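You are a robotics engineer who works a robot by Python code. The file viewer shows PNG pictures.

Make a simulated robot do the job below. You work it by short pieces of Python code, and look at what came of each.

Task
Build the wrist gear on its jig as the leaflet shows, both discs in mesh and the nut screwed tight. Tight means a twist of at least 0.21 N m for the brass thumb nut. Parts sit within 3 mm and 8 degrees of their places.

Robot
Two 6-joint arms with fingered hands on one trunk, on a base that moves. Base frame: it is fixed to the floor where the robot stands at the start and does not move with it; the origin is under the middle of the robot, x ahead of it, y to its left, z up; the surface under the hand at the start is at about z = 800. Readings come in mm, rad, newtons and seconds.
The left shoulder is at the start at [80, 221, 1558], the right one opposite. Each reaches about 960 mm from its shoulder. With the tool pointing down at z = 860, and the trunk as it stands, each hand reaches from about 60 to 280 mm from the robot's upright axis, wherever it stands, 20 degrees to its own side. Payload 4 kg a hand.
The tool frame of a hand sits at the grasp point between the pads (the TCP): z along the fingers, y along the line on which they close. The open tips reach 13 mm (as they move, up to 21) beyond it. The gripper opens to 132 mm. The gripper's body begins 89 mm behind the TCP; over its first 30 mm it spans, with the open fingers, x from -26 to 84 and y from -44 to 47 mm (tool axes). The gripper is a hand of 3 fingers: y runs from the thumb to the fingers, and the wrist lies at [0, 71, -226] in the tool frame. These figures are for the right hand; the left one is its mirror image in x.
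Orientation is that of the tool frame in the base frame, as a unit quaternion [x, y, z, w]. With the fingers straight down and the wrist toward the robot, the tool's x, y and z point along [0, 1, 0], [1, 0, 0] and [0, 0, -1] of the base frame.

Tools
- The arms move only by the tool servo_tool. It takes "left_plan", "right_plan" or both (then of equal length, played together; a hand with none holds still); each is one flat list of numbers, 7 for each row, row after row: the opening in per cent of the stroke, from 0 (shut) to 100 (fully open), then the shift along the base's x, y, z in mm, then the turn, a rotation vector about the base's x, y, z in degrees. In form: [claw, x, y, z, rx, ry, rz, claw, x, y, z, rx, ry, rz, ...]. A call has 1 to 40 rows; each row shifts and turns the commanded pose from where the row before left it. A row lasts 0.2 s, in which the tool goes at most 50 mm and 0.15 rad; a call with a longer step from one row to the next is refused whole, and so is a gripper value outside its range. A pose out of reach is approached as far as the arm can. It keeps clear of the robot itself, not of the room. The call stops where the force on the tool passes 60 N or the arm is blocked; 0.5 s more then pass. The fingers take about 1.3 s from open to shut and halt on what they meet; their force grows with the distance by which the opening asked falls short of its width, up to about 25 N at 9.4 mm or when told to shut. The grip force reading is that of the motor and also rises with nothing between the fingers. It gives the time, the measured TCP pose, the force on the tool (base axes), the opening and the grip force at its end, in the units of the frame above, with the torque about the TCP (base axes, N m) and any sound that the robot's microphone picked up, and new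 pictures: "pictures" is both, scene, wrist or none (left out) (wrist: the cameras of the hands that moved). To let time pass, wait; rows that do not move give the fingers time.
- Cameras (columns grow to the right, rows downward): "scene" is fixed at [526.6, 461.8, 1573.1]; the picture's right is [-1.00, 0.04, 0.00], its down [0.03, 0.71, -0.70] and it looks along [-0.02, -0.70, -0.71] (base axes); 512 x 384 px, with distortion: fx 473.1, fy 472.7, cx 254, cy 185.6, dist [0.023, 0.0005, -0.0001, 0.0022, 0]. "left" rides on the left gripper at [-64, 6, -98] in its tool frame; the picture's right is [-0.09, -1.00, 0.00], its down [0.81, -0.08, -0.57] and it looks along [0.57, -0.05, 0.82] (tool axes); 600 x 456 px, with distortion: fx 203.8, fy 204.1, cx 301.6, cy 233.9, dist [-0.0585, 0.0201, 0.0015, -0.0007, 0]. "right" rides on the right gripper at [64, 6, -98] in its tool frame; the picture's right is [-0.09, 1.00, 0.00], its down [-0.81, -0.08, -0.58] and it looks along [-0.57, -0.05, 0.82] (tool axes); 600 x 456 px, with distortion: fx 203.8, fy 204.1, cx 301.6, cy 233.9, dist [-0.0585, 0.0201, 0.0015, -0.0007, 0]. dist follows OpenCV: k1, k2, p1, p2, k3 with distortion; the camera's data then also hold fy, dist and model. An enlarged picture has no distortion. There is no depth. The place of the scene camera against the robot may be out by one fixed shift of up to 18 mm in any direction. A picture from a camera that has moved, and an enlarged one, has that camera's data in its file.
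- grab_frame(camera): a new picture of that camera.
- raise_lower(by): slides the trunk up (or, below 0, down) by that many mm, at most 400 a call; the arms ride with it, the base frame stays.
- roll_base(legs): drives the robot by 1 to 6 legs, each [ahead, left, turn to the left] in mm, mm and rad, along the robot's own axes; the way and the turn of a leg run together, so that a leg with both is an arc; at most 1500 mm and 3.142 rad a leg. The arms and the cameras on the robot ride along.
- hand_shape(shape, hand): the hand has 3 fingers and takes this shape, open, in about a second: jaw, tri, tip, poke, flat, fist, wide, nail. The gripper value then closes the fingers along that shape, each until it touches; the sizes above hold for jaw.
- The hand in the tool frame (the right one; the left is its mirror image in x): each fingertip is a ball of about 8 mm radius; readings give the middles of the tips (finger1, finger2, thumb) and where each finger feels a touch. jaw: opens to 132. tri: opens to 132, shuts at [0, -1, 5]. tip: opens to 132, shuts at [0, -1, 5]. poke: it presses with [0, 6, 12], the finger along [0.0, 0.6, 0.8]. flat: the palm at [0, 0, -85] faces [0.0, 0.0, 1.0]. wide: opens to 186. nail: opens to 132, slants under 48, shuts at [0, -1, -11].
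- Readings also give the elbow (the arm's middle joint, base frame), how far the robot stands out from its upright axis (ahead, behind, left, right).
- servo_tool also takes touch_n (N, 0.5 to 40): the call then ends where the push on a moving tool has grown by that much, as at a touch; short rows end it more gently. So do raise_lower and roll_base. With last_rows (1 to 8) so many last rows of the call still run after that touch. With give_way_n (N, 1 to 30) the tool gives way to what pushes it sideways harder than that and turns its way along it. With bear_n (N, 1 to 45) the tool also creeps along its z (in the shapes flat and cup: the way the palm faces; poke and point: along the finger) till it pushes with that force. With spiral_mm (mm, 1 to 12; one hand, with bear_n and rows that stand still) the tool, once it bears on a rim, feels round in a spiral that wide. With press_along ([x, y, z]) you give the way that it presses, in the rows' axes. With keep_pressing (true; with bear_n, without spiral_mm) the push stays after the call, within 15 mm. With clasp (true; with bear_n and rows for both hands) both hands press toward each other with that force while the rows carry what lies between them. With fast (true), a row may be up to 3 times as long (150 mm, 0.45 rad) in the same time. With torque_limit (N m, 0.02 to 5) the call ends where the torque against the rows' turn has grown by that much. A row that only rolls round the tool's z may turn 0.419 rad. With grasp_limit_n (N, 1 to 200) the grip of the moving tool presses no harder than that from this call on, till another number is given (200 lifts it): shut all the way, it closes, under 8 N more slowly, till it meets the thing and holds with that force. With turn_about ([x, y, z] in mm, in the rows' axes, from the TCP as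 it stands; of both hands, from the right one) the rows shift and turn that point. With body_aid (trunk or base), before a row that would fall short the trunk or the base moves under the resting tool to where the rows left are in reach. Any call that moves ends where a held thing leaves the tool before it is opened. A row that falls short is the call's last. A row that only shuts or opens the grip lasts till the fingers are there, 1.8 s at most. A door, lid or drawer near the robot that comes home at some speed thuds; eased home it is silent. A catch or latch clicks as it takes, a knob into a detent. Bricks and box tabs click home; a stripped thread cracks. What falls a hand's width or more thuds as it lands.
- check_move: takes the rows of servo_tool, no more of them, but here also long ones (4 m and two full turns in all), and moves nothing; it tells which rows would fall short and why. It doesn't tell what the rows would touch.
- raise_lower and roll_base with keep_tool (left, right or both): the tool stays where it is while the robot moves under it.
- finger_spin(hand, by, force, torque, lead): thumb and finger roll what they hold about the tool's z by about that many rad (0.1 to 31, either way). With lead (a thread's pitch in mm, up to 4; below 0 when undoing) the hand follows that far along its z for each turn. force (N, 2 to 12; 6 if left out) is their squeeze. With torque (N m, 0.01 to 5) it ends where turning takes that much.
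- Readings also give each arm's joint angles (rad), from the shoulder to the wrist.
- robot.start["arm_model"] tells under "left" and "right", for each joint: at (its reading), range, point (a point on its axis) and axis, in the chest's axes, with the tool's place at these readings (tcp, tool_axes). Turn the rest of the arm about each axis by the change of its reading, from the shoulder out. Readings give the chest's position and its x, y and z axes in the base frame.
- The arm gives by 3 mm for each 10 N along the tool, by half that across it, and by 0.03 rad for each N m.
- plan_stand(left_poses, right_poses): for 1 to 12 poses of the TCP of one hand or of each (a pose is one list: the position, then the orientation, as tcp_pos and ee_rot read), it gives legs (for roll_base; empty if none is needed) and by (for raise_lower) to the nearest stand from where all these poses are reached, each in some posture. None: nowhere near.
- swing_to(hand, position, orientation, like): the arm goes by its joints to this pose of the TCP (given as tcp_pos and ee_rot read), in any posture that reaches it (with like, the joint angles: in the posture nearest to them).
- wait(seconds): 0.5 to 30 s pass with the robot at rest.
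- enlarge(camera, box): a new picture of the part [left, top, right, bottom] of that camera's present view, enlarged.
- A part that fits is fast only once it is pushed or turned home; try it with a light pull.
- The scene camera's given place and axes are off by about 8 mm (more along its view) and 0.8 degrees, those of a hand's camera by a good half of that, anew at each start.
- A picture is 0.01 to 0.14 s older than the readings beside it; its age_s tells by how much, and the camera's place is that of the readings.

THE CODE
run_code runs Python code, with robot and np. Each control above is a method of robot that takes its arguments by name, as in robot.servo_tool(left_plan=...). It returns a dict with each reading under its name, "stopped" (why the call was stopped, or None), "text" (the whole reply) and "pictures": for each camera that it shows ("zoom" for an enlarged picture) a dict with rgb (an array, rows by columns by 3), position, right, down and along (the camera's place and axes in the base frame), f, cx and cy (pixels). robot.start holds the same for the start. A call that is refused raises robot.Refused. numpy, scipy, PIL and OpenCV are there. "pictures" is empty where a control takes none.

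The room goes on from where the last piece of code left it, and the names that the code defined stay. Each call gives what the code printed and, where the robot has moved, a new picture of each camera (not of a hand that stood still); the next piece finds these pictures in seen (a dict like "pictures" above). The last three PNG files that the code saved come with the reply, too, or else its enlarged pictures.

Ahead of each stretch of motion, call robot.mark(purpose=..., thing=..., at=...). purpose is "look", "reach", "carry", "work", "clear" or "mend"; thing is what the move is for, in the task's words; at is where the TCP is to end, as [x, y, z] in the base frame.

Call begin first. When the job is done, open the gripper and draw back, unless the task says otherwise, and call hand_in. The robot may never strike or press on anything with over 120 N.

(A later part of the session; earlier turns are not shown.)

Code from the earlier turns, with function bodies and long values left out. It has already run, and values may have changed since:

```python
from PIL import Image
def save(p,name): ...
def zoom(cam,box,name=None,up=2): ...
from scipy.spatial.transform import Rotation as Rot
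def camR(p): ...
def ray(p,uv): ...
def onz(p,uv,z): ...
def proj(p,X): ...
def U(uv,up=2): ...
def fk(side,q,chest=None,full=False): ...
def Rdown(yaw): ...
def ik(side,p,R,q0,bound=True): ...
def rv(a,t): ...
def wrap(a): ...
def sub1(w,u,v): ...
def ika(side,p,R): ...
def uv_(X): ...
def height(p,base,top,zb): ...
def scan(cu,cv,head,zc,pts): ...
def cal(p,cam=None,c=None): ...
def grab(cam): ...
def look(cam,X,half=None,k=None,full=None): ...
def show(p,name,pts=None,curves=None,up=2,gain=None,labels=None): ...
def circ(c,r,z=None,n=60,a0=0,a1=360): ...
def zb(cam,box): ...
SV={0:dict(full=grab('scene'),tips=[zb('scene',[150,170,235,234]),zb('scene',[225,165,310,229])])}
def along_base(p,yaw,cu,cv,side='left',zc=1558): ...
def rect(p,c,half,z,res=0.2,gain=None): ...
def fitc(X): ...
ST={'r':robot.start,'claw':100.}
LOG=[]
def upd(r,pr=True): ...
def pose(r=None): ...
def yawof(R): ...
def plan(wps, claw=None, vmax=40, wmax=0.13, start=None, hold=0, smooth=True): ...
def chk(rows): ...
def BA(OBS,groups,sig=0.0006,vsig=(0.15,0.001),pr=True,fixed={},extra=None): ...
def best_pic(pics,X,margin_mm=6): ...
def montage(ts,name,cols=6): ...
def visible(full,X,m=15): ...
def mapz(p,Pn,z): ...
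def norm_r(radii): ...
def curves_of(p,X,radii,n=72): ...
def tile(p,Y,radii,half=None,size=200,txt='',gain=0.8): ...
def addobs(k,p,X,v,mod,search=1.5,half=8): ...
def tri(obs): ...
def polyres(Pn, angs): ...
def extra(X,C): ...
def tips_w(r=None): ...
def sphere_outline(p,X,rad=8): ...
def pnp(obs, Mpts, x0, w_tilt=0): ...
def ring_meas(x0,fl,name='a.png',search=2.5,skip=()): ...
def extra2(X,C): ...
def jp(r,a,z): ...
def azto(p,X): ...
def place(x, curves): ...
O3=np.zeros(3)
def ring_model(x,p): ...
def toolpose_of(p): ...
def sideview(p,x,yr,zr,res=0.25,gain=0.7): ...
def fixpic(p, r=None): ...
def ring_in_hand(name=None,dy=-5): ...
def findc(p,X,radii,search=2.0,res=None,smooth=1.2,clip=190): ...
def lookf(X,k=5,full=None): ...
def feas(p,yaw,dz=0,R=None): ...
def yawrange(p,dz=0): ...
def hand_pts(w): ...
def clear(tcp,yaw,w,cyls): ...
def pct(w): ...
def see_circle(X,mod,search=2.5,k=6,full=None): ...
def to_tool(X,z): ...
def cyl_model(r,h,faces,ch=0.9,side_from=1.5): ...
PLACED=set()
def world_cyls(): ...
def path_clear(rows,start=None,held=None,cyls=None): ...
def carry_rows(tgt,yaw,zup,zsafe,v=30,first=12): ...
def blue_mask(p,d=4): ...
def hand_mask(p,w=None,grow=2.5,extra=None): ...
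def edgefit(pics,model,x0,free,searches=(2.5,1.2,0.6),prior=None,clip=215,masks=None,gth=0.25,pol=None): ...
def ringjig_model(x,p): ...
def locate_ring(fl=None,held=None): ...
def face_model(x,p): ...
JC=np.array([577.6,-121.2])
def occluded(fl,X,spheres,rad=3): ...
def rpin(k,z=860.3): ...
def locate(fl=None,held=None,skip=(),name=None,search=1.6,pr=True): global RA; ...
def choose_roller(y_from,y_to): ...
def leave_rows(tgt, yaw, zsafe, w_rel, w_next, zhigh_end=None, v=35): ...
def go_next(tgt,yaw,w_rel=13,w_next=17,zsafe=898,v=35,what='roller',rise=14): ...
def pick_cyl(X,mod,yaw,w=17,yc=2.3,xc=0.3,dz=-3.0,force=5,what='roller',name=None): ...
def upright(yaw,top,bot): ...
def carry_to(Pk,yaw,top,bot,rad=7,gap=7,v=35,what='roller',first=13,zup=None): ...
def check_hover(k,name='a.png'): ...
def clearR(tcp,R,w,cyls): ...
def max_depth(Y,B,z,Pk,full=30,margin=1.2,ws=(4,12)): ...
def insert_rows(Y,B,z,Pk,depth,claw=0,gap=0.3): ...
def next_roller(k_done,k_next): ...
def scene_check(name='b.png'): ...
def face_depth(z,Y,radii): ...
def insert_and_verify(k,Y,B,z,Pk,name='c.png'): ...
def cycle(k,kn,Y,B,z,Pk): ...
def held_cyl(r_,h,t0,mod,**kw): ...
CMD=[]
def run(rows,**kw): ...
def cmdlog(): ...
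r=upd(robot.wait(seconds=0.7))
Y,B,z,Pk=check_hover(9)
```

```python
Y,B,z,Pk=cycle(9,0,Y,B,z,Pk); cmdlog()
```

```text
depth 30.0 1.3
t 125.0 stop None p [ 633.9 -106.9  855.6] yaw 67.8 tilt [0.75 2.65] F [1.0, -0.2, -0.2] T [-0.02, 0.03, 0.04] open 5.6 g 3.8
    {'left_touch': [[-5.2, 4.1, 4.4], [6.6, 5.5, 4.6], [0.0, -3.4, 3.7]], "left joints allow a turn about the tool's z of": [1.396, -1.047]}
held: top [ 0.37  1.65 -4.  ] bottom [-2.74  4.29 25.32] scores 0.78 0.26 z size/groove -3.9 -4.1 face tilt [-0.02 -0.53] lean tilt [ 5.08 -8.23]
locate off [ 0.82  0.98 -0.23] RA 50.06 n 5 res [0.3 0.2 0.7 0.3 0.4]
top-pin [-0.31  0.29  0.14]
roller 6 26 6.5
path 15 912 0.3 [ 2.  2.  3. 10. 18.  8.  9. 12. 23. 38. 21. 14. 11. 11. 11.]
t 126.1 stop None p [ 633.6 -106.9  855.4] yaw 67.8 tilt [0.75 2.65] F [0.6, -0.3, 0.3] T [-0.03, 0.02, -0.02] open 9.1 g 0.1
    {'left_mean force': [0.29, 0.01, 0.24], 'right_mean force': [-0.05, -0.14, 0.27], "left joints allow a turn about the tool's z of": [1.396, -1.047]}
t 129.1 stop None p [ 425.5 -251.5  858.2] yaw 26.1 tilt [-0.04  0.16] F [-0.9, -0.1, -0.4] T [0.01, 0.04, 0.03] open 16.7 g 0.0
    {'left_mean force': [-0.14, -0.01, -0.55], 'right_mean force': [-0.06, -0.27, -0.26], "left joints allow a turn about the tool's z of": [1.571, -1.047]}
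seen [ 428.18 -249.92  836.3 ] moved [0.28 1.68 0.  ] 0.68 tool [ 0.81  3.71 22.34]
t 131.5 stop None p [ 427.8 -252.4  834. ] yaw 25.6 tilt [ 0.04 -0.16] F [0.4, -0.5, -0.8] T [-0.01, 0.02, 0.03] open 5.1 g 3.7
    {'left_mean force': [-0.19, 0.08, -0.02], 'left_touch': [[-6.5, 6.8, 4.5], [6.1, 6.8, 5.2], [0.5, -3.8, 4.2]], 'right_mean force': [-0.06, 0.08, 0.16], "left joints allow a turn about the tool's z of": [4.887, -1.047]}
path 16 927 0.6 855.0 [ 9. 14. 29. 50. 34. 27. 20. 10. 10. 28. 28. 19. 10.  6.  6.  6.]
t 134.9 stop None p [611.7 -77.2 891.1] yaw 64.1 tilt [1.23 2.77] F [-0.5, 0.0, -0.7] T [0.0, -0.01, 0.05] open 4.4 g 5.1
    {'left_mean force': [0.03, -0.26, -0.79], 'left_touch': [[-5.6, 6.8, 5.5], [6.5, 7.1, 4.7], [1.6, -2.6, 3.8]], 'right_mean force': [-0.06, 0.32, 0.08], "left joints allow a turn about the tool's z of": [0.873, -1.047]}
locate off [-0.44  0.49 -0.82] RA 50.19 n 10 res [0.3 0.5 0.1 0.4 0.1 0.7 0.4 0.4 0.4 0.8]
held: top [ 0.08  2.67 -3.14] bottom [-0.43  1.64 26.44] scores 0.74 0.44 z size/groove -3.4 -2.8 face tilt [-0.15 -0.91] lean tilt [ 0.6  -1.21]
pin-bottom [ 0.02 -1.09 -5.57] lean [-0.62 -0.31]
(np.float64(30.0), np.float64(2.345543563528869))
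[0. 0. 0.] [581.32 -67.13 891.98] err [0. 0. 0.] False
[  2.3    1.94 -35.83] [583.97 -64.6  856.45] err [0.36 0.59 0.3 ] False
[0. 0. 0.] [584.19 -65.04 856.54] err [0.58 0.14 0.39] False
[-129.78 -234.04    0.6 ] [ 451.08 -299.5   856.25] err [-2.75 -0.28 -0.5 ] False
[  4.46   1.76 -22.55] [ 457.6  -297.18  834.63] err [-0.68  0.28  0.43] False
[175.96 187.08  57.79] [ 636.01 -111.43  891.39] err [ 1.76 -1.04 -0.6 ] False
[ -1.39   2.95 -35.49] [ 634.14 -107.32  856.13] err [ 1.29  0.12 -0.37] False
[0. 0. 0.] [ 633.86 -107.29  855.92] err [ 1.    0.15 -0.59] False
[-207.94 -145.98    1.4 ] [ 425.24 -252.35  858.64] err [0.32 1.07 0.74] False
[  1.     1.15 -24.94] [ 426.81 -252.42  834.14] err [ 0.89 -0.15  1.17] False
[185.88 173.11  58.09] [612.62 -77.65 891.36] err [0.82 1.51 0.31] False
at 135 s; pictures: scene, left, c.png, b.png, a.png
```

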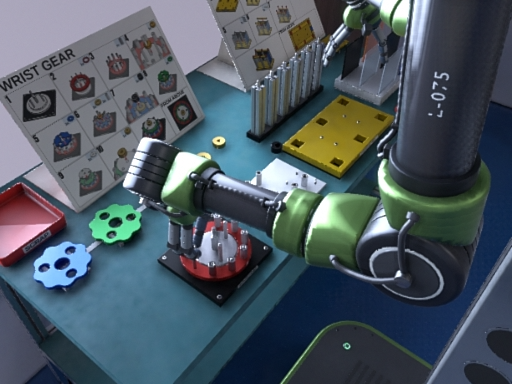

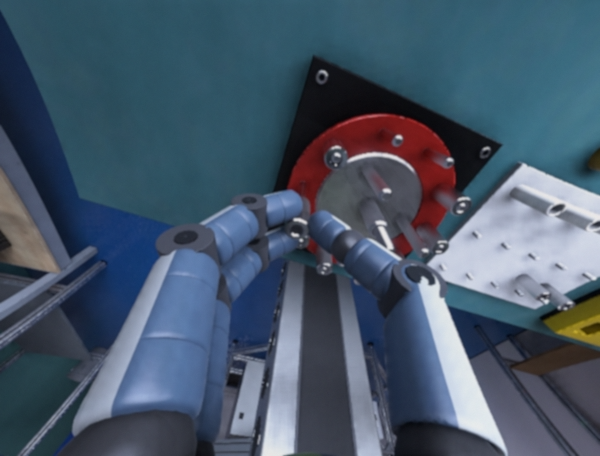

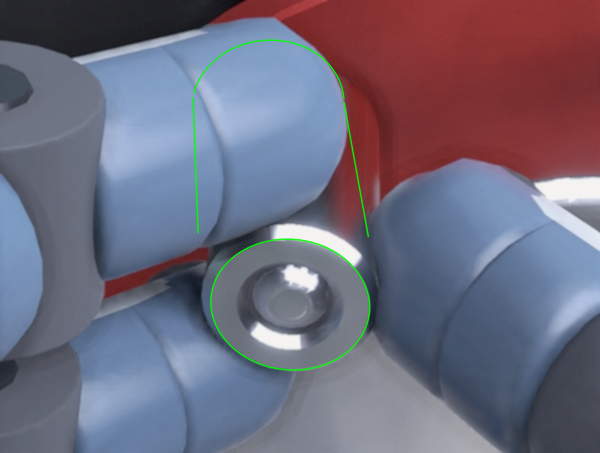

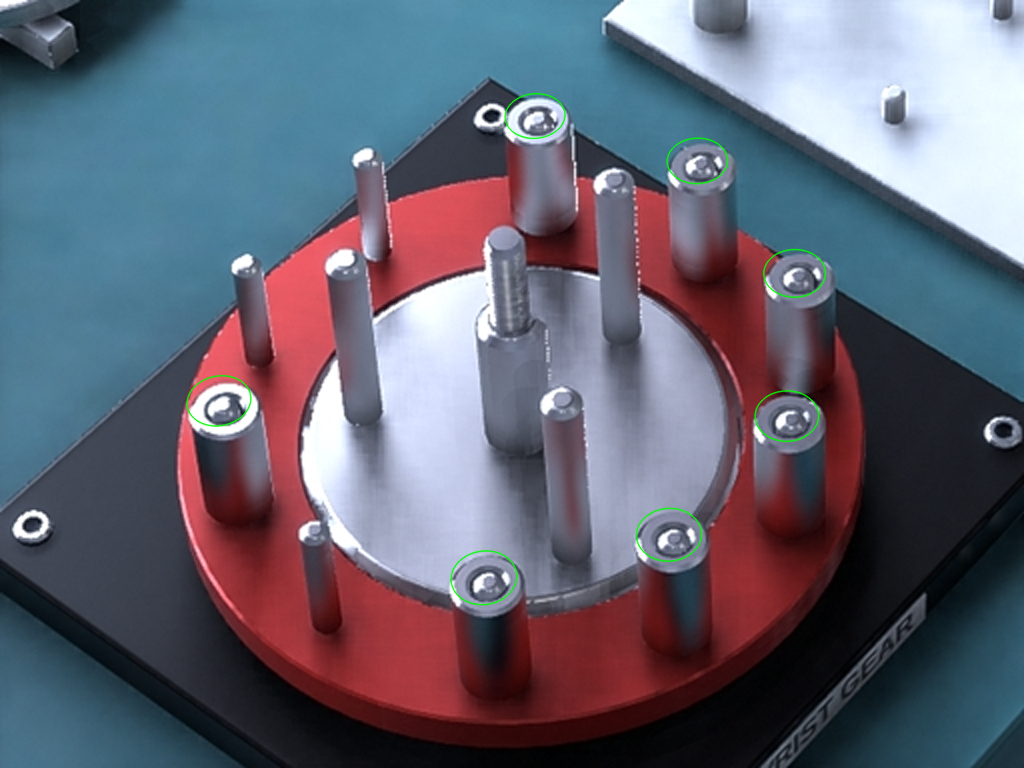

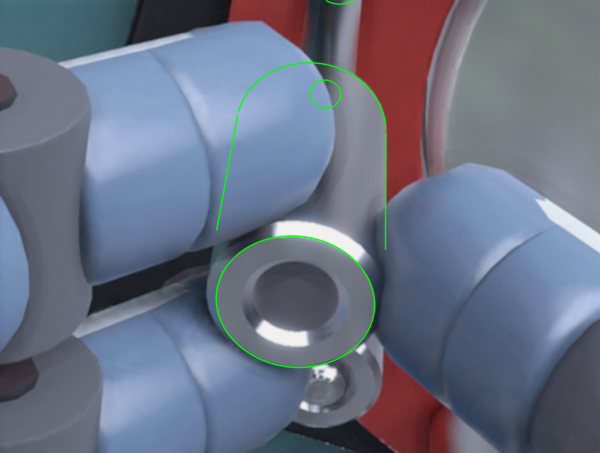

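```python
Y,B,z,Pk=cycle(0,8,Y,B,z,Pk)
```

```text
depth 30.0 2.3
t 138.2 stop None p [611.9 -78.8 855.4] yaw 64.0 tilt [0.07 2.34] F [-0.9, -0.1, 1.6] T [0.05, 0.0, -0.03] open 3.3 g 4.9
    {'left_touch': [[-6.5, 8.3, 4.4], [5.7, 6.6, 5.4], [0.7, -2.6, 3.6]], "left joints allow a turn about the tool's z of": [1.222, -1.047]}
held: top [-0.04  3.08 -3.35] bottom [-0.1   1.84 26.23] scores 0.78 0.30 z size/groove -3.8 -2.9 face tilt [-0.5   0.28] lean tilt [0.12 0.85]
locate off [-0.27  0.72 -0.9 ] RA 50.14 n 8 res [0.3 0.2 0.3 0.5 0.4 0.5 0.6 0.8]
top-pin [-0.49  0.25 -0.51]
roller 7 8 6.5
path 16 912 0.3 [ 3.  5. 10. 20.  8.  8.  8. 15. 27. 42. 40. 21. 15. 11. 11. 11.]
t 139.1 stop None p [612.4 -79.  856. ] yaw 64.0 tilt [0.07 2.34] F [0.0, -0.3, 0.7] T [0.01, -0.01, 0.0] open 11.4 g 0.0
    {'left_mean force': [-0.25, 0.14, 0.57], 'right_mean force': [0.0, -0.16, 0.06], "left joints allow a turn about the tool's z of": [1.222, -1.047]}
t 142.7 stop None p [ 405.8 -284.7  858.5] yaw 8.2 tilt [-0.09  0.08] F [-0.6, 0.5, 0.2] T [0.0, 0.01, -0.01] open 15.2 g 0.0
    {'left_mean force': [0.03, -0.36, -0.36], 'right_mean force': [-0.12, -0.09, 0.26], "left joints allow a turn about the tool's z of": [4.712, -1.222]}
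seen [ 408.43 -284.1   836.3 ] moved [0.83 1.2  0.  ] 0.67 tool [ 0.47  3.3  22.21]
t 145.0 stop None p [ 404.6 -285.6  831.5] yaw 8.2 tilt [-0.09  0.08] F [-1.0, -0.6, 0.2] T [0.04, 0.02, 0.0] open 2.0 g 5.1
    {'left_mean force': [-0.15, 0.01, -0.12], 'left_touch': [[-6.1, 6.7, 5.2], [6.3, 8.1, 5.7], [-0.5, -2.2, 4.2]], 'right_mean force': [0.22, 0.15, 0.08], "left joints allow a turn about the tool's z of": [4.712, -1.222]}
path 13 896.0908062493809 0.6 852.5 [ 8. 11. 25. 39. 37. 30. 16. 10.  9.  7.  6.  6.  6.]
t 147.8 stop None p [ 630.3 -143.2  894.1] yaw 23.7 tilt [2.56 1.2 ] F [0.2, 0.3, -0.1] T [-0.02, -0.02, 0.03] open 1.4 g 5.0
    {'left_mean force': [0.06, -0.18, -0.41], 'left_touch': [[-7.1, 6.5, 3.9], [6.1, 7.6, 5.5], [-0.2, -2.8, 4.9]], 'right_mean force': [-0.17, 0.08, -0.16], "left joints allow a turn about the tool's z of": [0.349, -1.745]}
locate off [ 0.14  1.83 -0.42] RA 50.50 n 5 res [0.1 0.2 0.8 0.2 0.2]
held: top [ 0.32  3.58 -5.47] bottom [-0.48  3.48 24.12] scores 0.78 0.21 z size/groove -5.4 -5.5 face tilt [ 0.36 -0.33] lean tilt [-0.24 -3.02]
pin-bottom [ -3.55   1.12 -10.2 ] lean [-1.56  0.12]
(np.float64(30.0), np.float64(2.8474840743328613))
at 148 s; pictures: scene, left, c.png, b.png, a.png
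```

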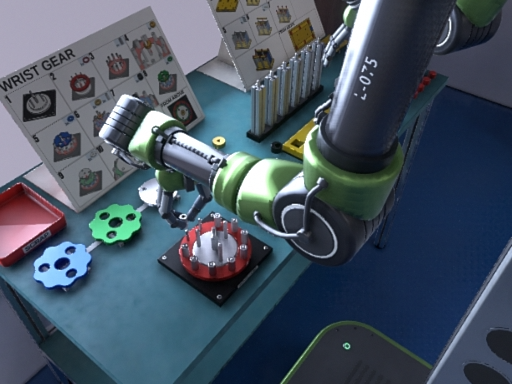

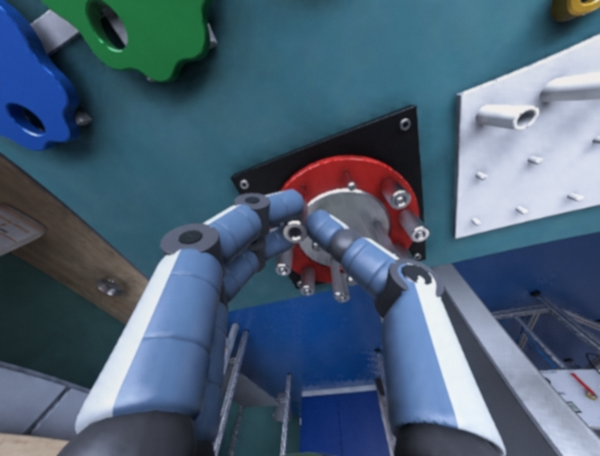

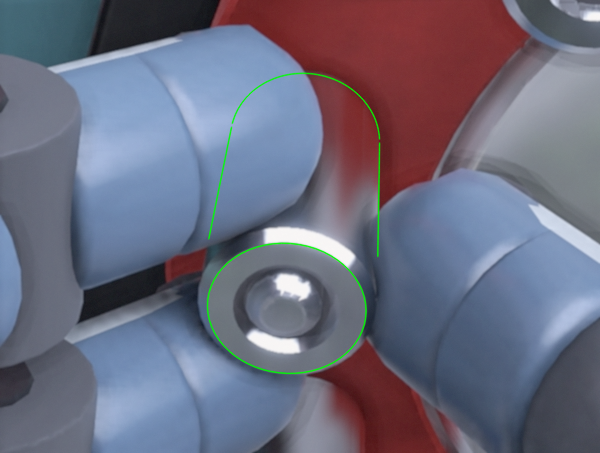

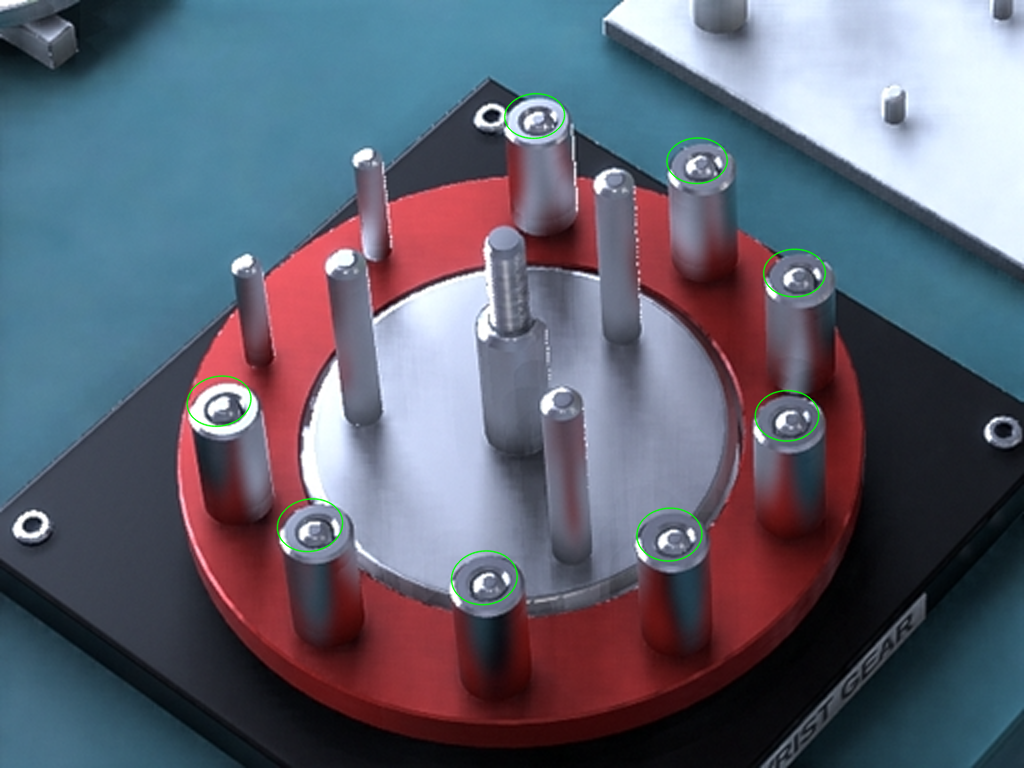

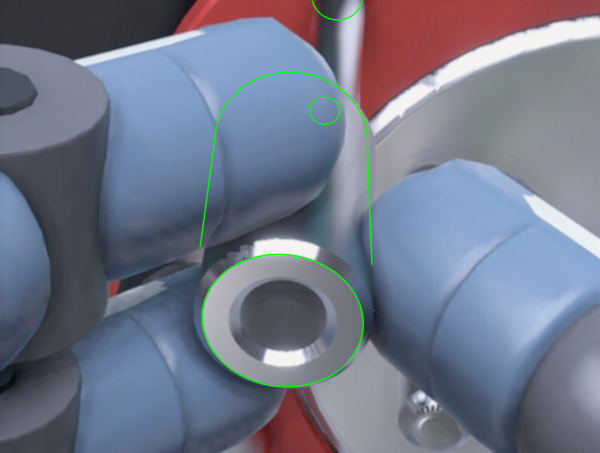

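```python
z8=lookf(B+[0,0,12],k=10); Bv=Y-[0,0,29.6]
a=show(z8,None,up=2,gain=0.9,curves=[circ(Bv+[0,0,1.5],7)]); Image.fromarray(a).save('a.png')
zs=look('scene',Pk+[0,0,15],k=9); show(zs,'b.png',curves=[circ(Bv,6.5),circ(Pk,1.5)])
```

```text
at 148 s; pictures: a.png, b.png
```

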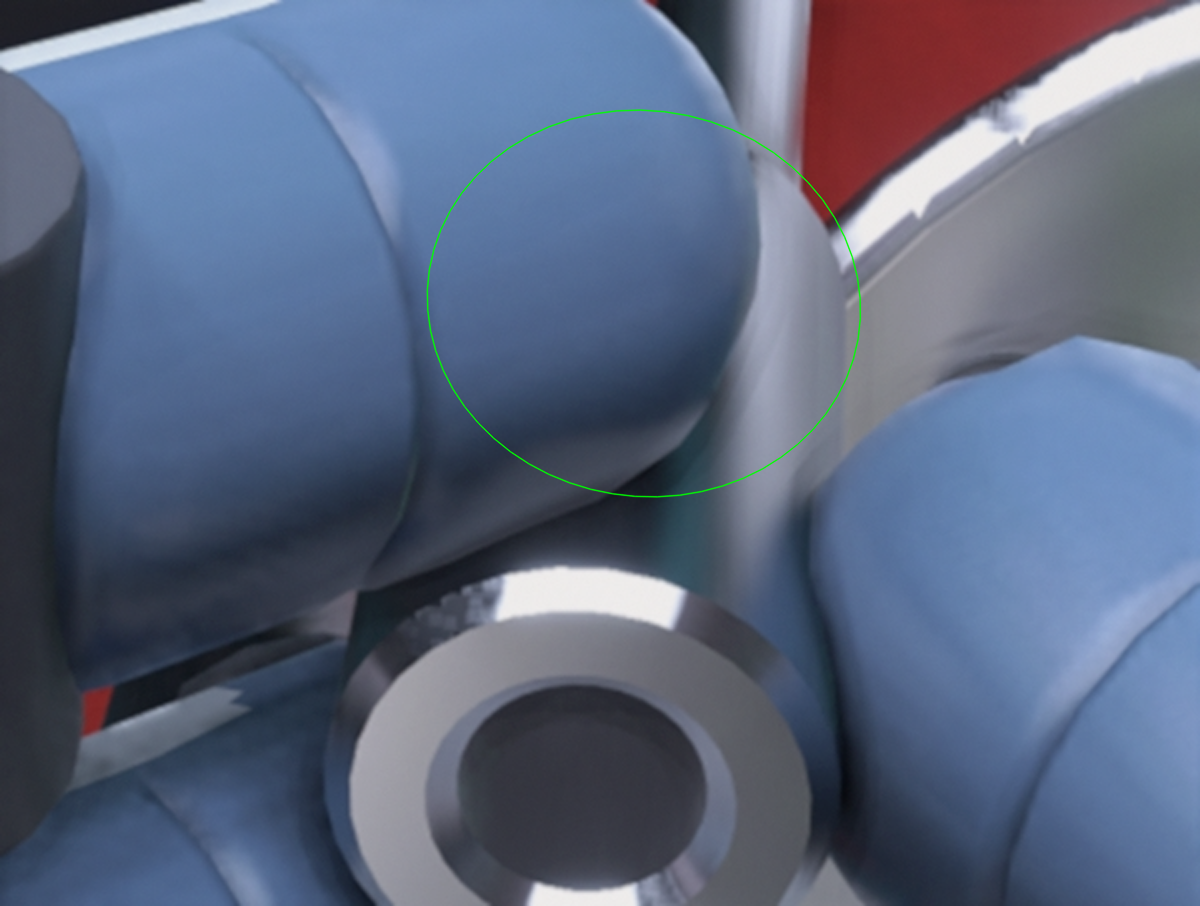

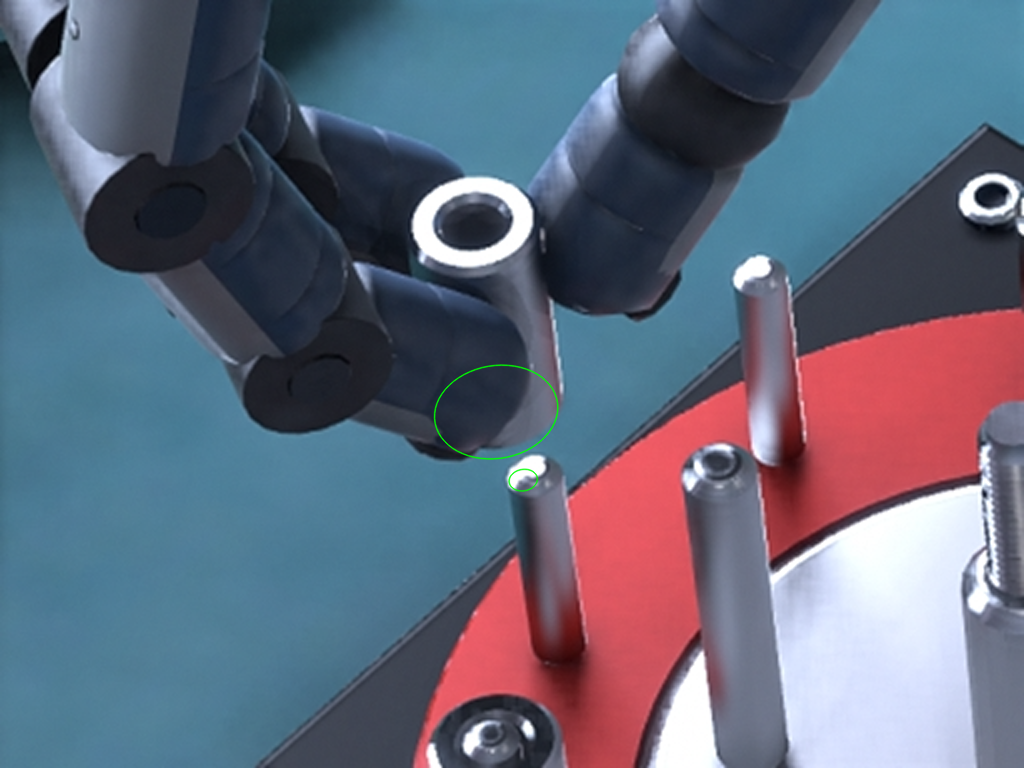

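```python
pt,Rt=toolpose_of(z); B=Y-[0,0,29.6]+Rt@[0,0.4,0]; print(Pk-B)
Y,B,z,Pk=cycle(8,7,Y,B,z,Pk+[-0.3,0,0])
```

```text
[ -2.35   0.84 -10.18]
depth 30.0 2.7
t 150.9 stop None p [ 629.5 -143.   853.3] yaw 23.7 tilt [2.06 0.84] F [-1.2, 1.9, 1.5] T [0.0, -0.01, 0.04] open 1.4 g 4.9
    {'left_touch': [[-6.4, 5.8, 4.5], [6.2, 7.8, 5.4], [0.3, -2.8, 4.4]], "left joints allow a turn about the tool's z of": [0.873, -1.745]}
held: top [ 0.36  3.48 -5.9 ] bottom [-0.17  0.99 23.59] scores 0.80 0.24 z size/groove -5.8 -6.0 face tilt [ 0.19 -0.08] lean tilt [-2.06  1.94]
locate off [ 0.06  1.31 -0.89] RA 50.31 n 7 res [0.1 0.1 0.1 0.9 0.3 0.3 0.7]
top-pin [ 0.07 -0.49 -0.26]
roller 9 26 55.1
path 15 895 0.3 [ 4.  4.  8.  7. 14. 20. 23. 35. 38. 38. 19. 14. 11. 11. 11.]
t 152.0 stop None p [ 629.6 -144.8  852.9] yaw 23.7 tilt [2.06 0.84] F [-0.1, 0.4, 0.6] T [0.03, -0.01, 0.0] open 13.5 g 0.0
    {'left_mean force': [-0.43, 0.81, 0.6], 'right_mean force': [0.16, 0.16, 0.19], "left joints allow a turn about the tool's z of": [0.873, -1.745]}
t 155.7 stop None p [ 380.3 -315.9  855.3] yaw 25.9 tilt [-0.41 -0.01] F [-0.4, 0.3, 0.1] T [0.03, 0.03, 0.01] open 17.3 g 0.1
    {'left_mean force': [0.07, -0.17, -0.11], 'right_mean force': [0.0, -0.04, -0.01], "left joints allow a turn about the tool's z of": [5.061, -0.873]}
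seen [ 384.56 -311.02  836.3 ] moved [1.96 0.38 0.  ] 0.53 tool [ 2.56  6.3  19.2 ]
t 158.1 stop None p [ 382.8 -311.   835.1] yaw 25.8 tilt [0.16 0.04] F [-0.5, -0.1, -0.4] T [0.02, -0.02, 0.02] open 4.8 g 5.3
    {'left_mean force': [0.03, -0.37, -0.07], 'left_touch': [[-5.6, 6.8, 4.6], [6.6, 6.2, 5.7], [-0.4, -2.2, 3.4]], 'right_mean force': [0.02, -0.07, -0.02], "left joints allow a turn about the tool's z of": [5.061, -0.873]}
path 13 896.0908062493809 0.6 856.1 [57. 59. 48. 42. 38. 36. 34. 17. 10.  8.  6.  6.  6.]
t 160.9 stop None p [ 606.2 -169.9  892.9] yaw 49.1 tilt [1.86 2.36] F [-0.1, 0.2, -1.4] T [-0.02, 0.02, 0.02] open 4.8 g 4.9
    {'left_mean force': [0.23, 0.28, -0.74], 'left_touch': [[-7.5, 7.2, 4.6], [5.9, 5.8, 4.8], [0.4, -2.3, 3.8]], 'right_mean force': [-0.14, 0.21, -0.31], "left joints allow a turn about the tool's z of": [0.873, -1.047]}
locate off [ 0.17  0.82 -0.36] RA 50.10 n 8 res [0.2 0.2 0.1 0.1 0.2 0.5 0.6 0.2]
held: top [-0.18  2.95 -2.44] bottom [-0.09  1.13 27.1 ] scores 0.74 0.28 z size/groove -3.0 -1.7 face tilt [-0.62  0.22] lean tilt [-0.24  0.6 ]
pin-bottom [ 1.15 -0.8  -6.01] lean [0.31 0.12]
(np.float64(30.0), np.float64(3.0752999078905177))
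at 161 s; pictures: scene, left, c.png, b.png, a.png
```

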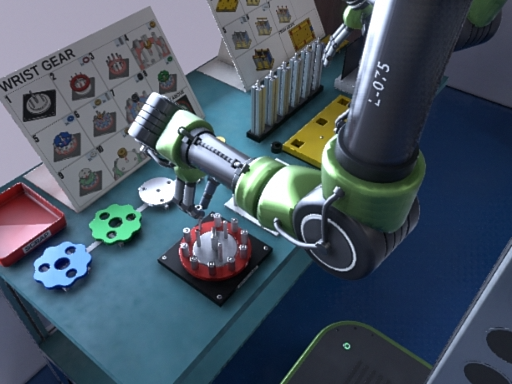

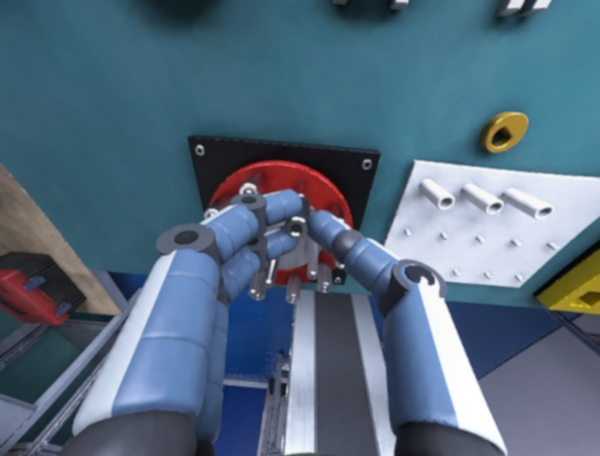

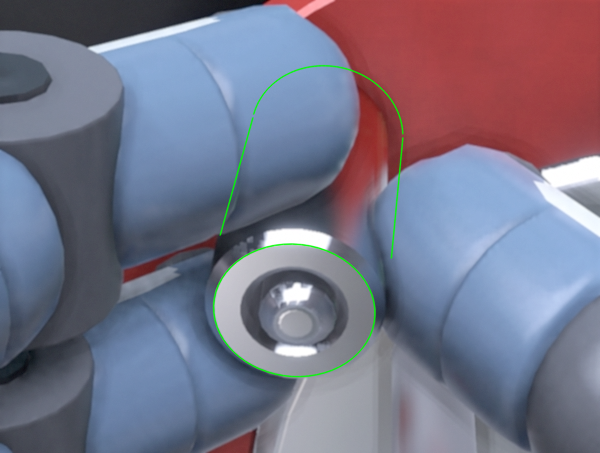

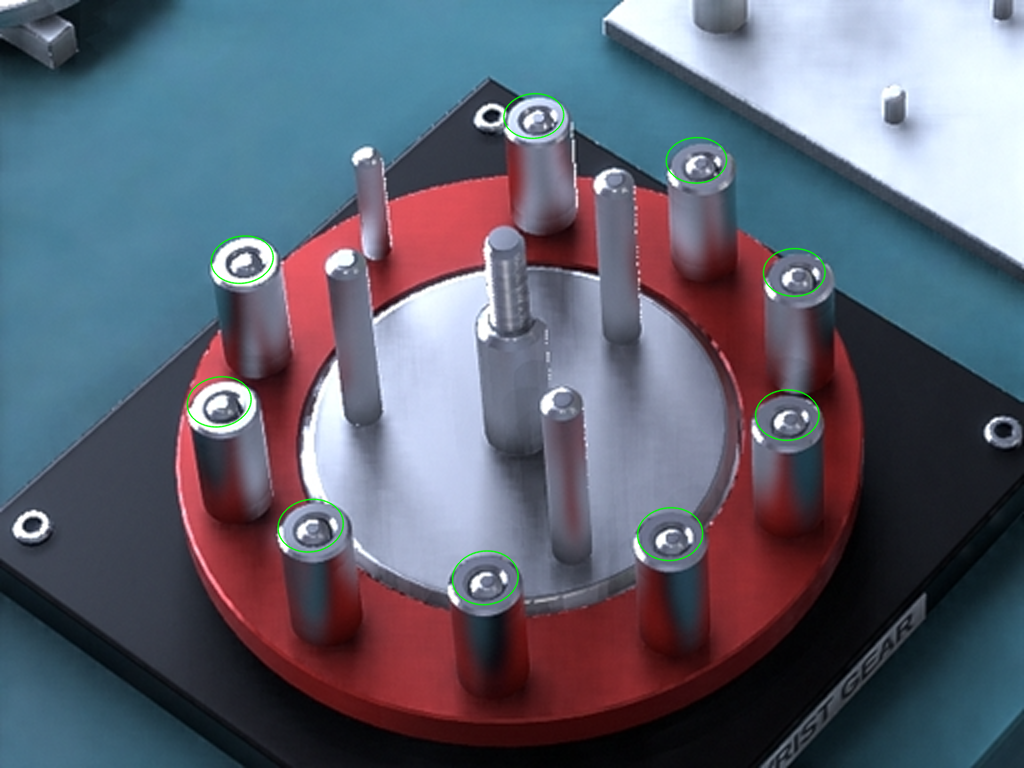

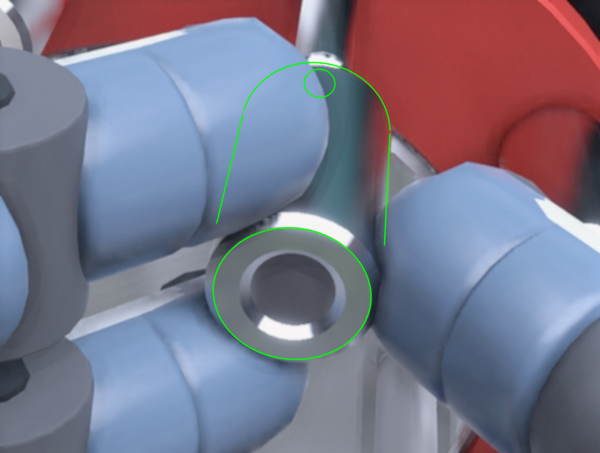

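```python
fl=fixpic(grab('left'))
YC0=onz(cal(fl),[(506,131)],810)[0]; print(YC0)
zy1=lookf(YC0,k=7,full=fl)
insert_and_verify(7,Y,B,z,Pk)
fl=fixpic(grab('left')); zy2=lookf(YC0,k=7,full=fl)
ys=best_pic(SV[3]['z'],YC0,18)
Image.fromarray(np.hstack([rect(q,YC0,22,811,0.1,0.8)[:440,:440] for q in (zy1,zy2,ys)])).save('a.png')
Image.fromarray(np.hstack([zy1['rgb'],zy2['rgb']])).save('b.png')
```

```text
[ 547.8  -319.84  810.  ]
depth 30.0 3.1
t 163.9 stop None p [ 606.9 -172.2  855.9] yaw 49.1 tilt [2.33 2.31] F [-0.6, -0.2, 1.5] T [-0.03, -0.01, 0.0] open 4.9 g 4.9
    {'left_touch': [[-7.5, 7.4, 4.6], [6.4, 6.5, 4.6], [-0.2, -2.9, 4.6]], "left joints allow a turn about the tool's z of": [1.396, -1.047]}
held: top [-0.05  2.88 -2.62] bottom [ 0.65  1.03 26.92] scores 0.74 0.30 z size/groove -3.0 -2.1 face tilt [-0.24  0.06] lean tilt [0.48 0.97]
locate off [-0.28 -0.14 -0.2 ] RA 50.10 n 4 res [0.1 0.1 0.1 0.2]
top-pin [ 0.28 -0.18 -0.66]
at 164 s; pictures: scene, left, c.png, a.png, b.png
```

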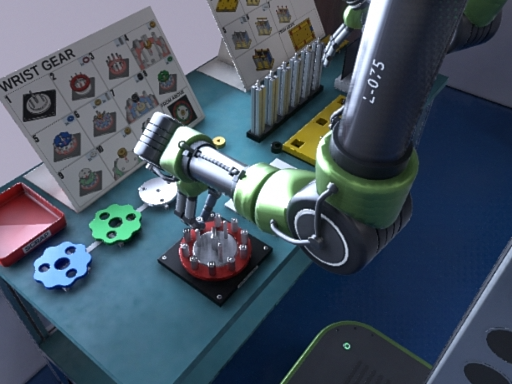

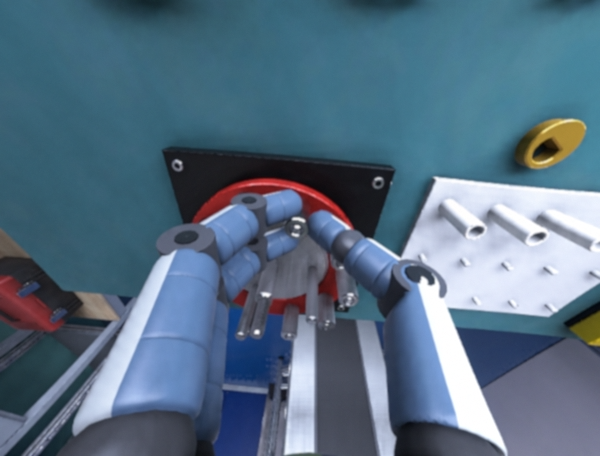

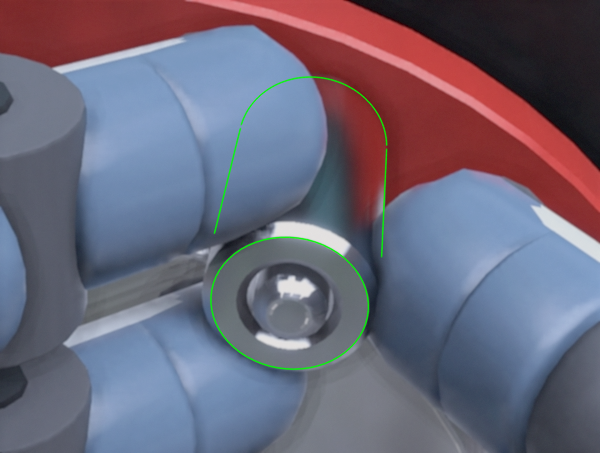

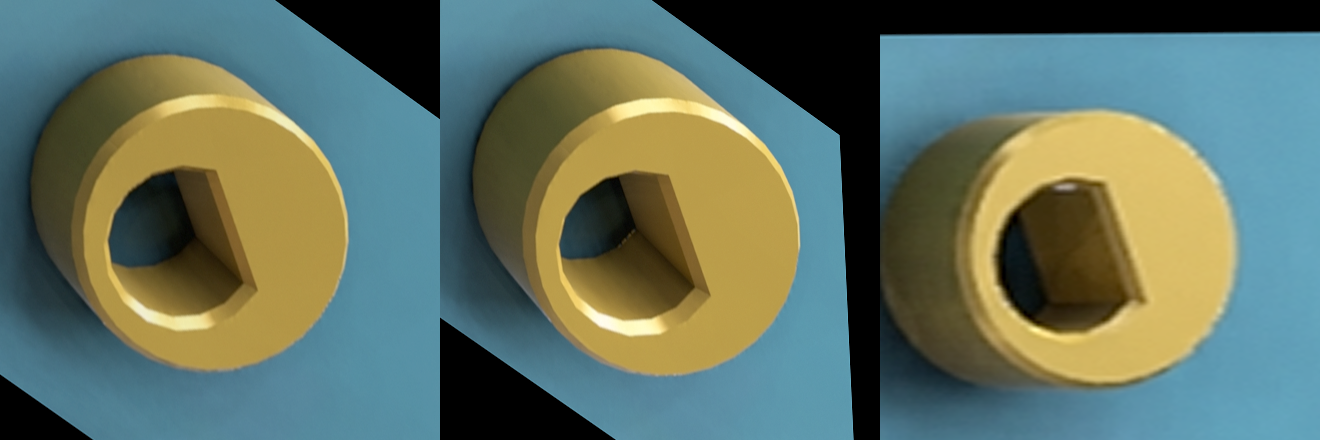

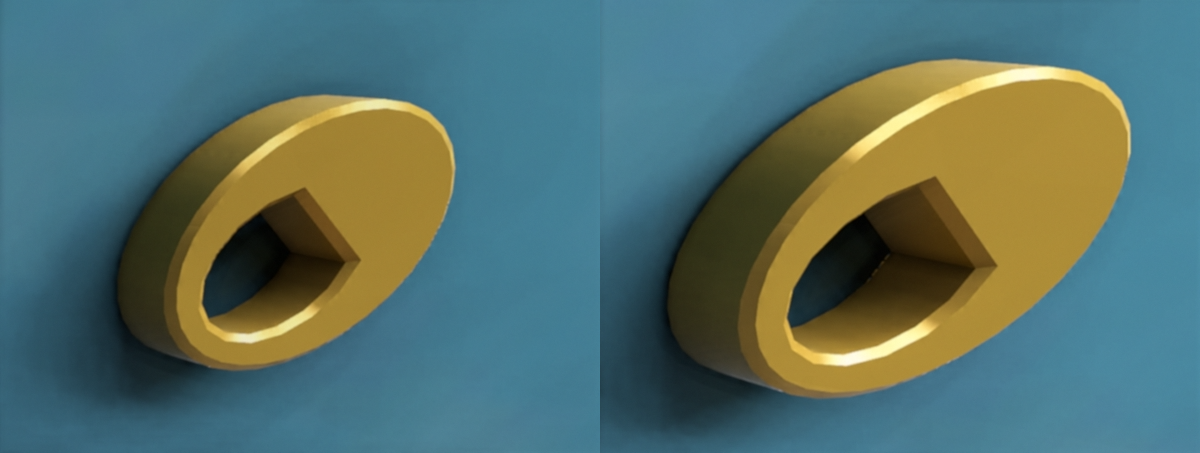

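```python
PLACED.add(7)
def dcurves(r,f,zz,n=50):
    a=np.degrees(np.arccos(f/r)); hl=np.sqrt(r*r-f*f)
    return [circ(O3,r,zz,n=n,a0=a+3,a1=357-a),np.c_[np.full(30,f),np.linspace(-hl*0.92,hl*0.92,30),np.full(30,zz)]]
def cam_model_g(x,p):
    # x: hole centre(3), heading, tx,ty, Rface, e, rtop, ftop, R, hbot
    R=(Rot.from_rotvec([x[4],x[5],0],degrees=True)*Rot.from_euler('z',x[3],degrees=True)).as_matrix(); Cl=(cal(p)['position']-x[:3])@R; az=np.degrees(np.arctan2(Cl[1],Cl[0]-x[7]))
    cs=[circ([x[7],0,0],x[6],0,n=90)]+dcurves(x[8],x[9],0)+[circ([x[7],0,0],x[10],-x[11],n=50,a0=az-70,a1=az+70),circ([x[7],0,0],x[10],-(x[10]-x[6]),n=50,a0=az-70,a1=az+70)]
    return place(x,cs)
res=[]
for q,x0 in ((zy1,(545.2,-316.4)),(zy2,(544.6,-317.4))):
    x,info=edgefit([q],cam_model_g,[*x0,811,-71,0,0,13.1,3,8,5,14,9.5],[0,1,3,6,7,8,9,10,11],searches=(1.0,0.6,0.3,0.2),clip=255); print(x,info); res.append(x)
x3,info=edgefit([ys],cam_model_g,np.r_[544.5,-317.5,res[0][2:]],[0,1,3],searches=(1.5,0.8,0.4,0.3),clip=255); print(x3[:4],info)
print(tri([(cal(q),proj(cal(q),xx[:3])[0]) for q,xx in ((zy1,res[0]),(zy2,res[1]),(ys,x3))]))
Image.fromarray(np.hstack([show(q,None,curves=cam_model_g(xx,q),up=1) for q,xx in ((zy1,res[0]),(zy2,res[1]))])).save('a.png')
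cy=[q for q in world_cyls() if np.linalg.norm(np.array(q[:2])-JC)>5]
for yaw in list(range(-20,25,5))+list(range(30,90,15))+list(range(90,121,5)):
    cc=jp(3,0,0)
    for zt in np.arange(843,900,1.):
        tcp=np.r_[cc[:2],zt]-Rdown(yaw)@[0,2,0]
        if min(clear(tcp,yaw,w,cy) for w in (22,28))>1.0: break
    print(yaw,'cam bottom',zt-13,'margins',[round(float(feas(np.r_[JC,zz],yaw,dz)[1]),2) for zz,dz in ((880,0),(908,0),(880,28),(908,28))])
```

```text
[ 545.04 -316.72  811.    -70.88    0.      0.     13.12    2.76    8.06    5.13   13.94    8.7 ] (202, 202, 0.037)
[ 544.46 -317.73  811.    -70.75    0.      0.     13.14    3.01    8.17    5.39   13.96    8.71] (215, 215, 0.029)
[ 543.83 -317.6   811.    -70.94] (207, 216, 0.059)
(array([ 544.06, -317.91,  810.24]), [np.float64(0.6863626841894798), np.float64(0.3146059499345081), np.float64(0.3924418208988803)])
-20 cam bottom 875.0 margins [-0.06, -0.14, 0.02, -0.06]
-15 cam bottom 873.0 margins [-0.03, -0.11, 0.05, -0.03]
-10 cam bottom 869.0 margins [-0.0, -0.08, 0.07, -0.0]
-5 cam bottom 864.0 margins [0.03, -0.05, 0.1, 0.03]
0 cam bottom 869.0 margins [0.06, -0.01, 0.14, 0.06]
5 cam bottom 873.0 margins [0.1, 0.03, 0.17, 0.1]
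10 cam bottom 875.0 margins [0.14, 0.07, 0.21, 0.14]
15 cam bottom 877.0 margins [0.18, 0.11, 0.25, 0.18]
20 cam bottom 878.0 margins [0.23, 0.16, 0.29, 0.23]
30 cam bottom 879.0 margins [0.32, 0.26, 0.39, 0.32]
45 cam bottom 880.0 margins [0.48, 0.42, 0.55, 0.48]
60 cam bottom 880.0 margins [0.66, 0.6, 0.72, 0.66]
75 cam bottom 878.0 margins [0.83, 0.73, 0.87, 0.83]
90 cam bottom 875.0 margins [0.8, 0.7, 0.83, 0.8]
95 cam bottom 873.0 margins [0.76, 0.69, 0.81, 0.76]
100 cam bottom 869.0 margins [0.64, 0.59, 0.69, 0.64]
105 cam bottom 864.0 margins [0.5, 0.47, 0.55, 0.5]
110 cam bottom 868.0 margins [0.36, 0.33, 0.4, 0.36]
115 cam bottom 872.0 margins [0.2, 0.18, 0.23, 0.2]
120 cam bottom 875.0 margins [0.04, 0.03, 0.05, 0.04]
at 164 s; pictures: a.png
```

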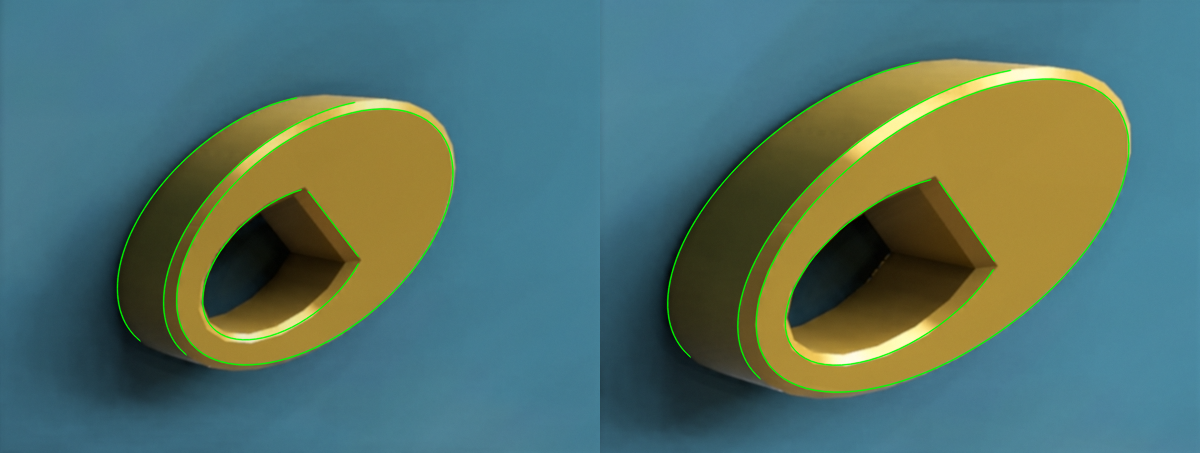

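```python
YCAM=np.array([544.2,-317.6,810.0]); YH=-70.85
for dz in (0,15,28): print(dz,feas((545,-320,812),53.6,dz), [round(float(feas(np.r_[JC,zz],y,dz)[1]),2) for zz,y in ((880,-5.6),(895,-5.6),(908,0),(908,5))])
fs=grab('scene')
zb_=look('scene',(878,-95,818),k=6,full=fs); zg_=look('scene',(792,-195,818),k=6,full=fs); zc_=best_pic(SV[3]['z'],np.array([712,-288,815.]),45)
Image.fromarray(np.hstack([rect(zb_,(872,-90,0),70,818,0.3)[:466,:466],rect(zg_,(790,-192,0),70,818,0.3)[:466,:466],rect(zc_,(712,-286,0),70,818,0.3)[:466,:466]])).save('a.png')
zk=look('scene',(437,-430,815),k=10,full=fs); show(zk,'b.png',gain=0.5)
Image.fromarray(rect(zk,(432,-428,0),45,820,0.12,0.5)).save('c.png')
for dz in (28,0,-40,-80): print(dz,{k:yawrange(p_,dz) for k,p_ in dict(blue=(872,-90,820),green=(790,-192,820),cover=(712,-286,820),bcam=(435,-428,818),wash=(610,-385,812),nut=(573,-445,815)).items()})
```

```text
0 (array([-0.42,  0.23,  0.  ,  0.95,  0.76, -0.96,  1.69]), np.float64(0.9176748058527053)) [0.02, -0.02, -0.01, 0.03]
15 (array([-0.42,  0.26,  0.  ,  0.86,  0.79, -0.91,  1.63]), np.float64(0.8220583063677971)) [0.06, 0.02, 0.03, 0.07]
28 (array([-0.42,  0.3 ,  0.  ,  0.76,  0.83, -0.87,  1.57]), np.float64(0.7253781205096512)) [0.1, 0.06, 0.06, 0.1]
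28 {'blue': [[100, 150], [160, 210]], 'green': [[75, 135], [150, 210]], 'cover': [[70, 120], [135, 180]], 'bcam': [], 'wash': [], 'nut': []}
0 {'blue': [[75, 150], [165, 235]], 'green': [[50, 135], [150, 235]], 'cover': [[45, 120], [135, 205]], 'bcam': [[50, 85], [100, 135]], 'wash': [[70, 105], [120, 155]], 'nut': []}
-40 {'blue': [[45, 145], [165, 265]], 'green': [[15, 130], [150, 270]], 'cover': [[15, 120], [135, 240]], 'bcam': [[15, 85], [100, 170]], 'wash': [[35, 105], [120, 190]], 'nut': [[70, 100], [115, 145]]}
-80 {'blue': [[-60, -55], [5, 145], [165, 295]], 'green': [[-60, 130], [150, 295]], 'cover': [[-30, 115], [135, 285]], 'bcam': [[-10, 85], [100, 195]], 'wash': [[10, 105], [120, 215]], 'nut': [[40, 100], [115, 175]]}
at 164 s; pictures: a.png, b.png, c.png
```

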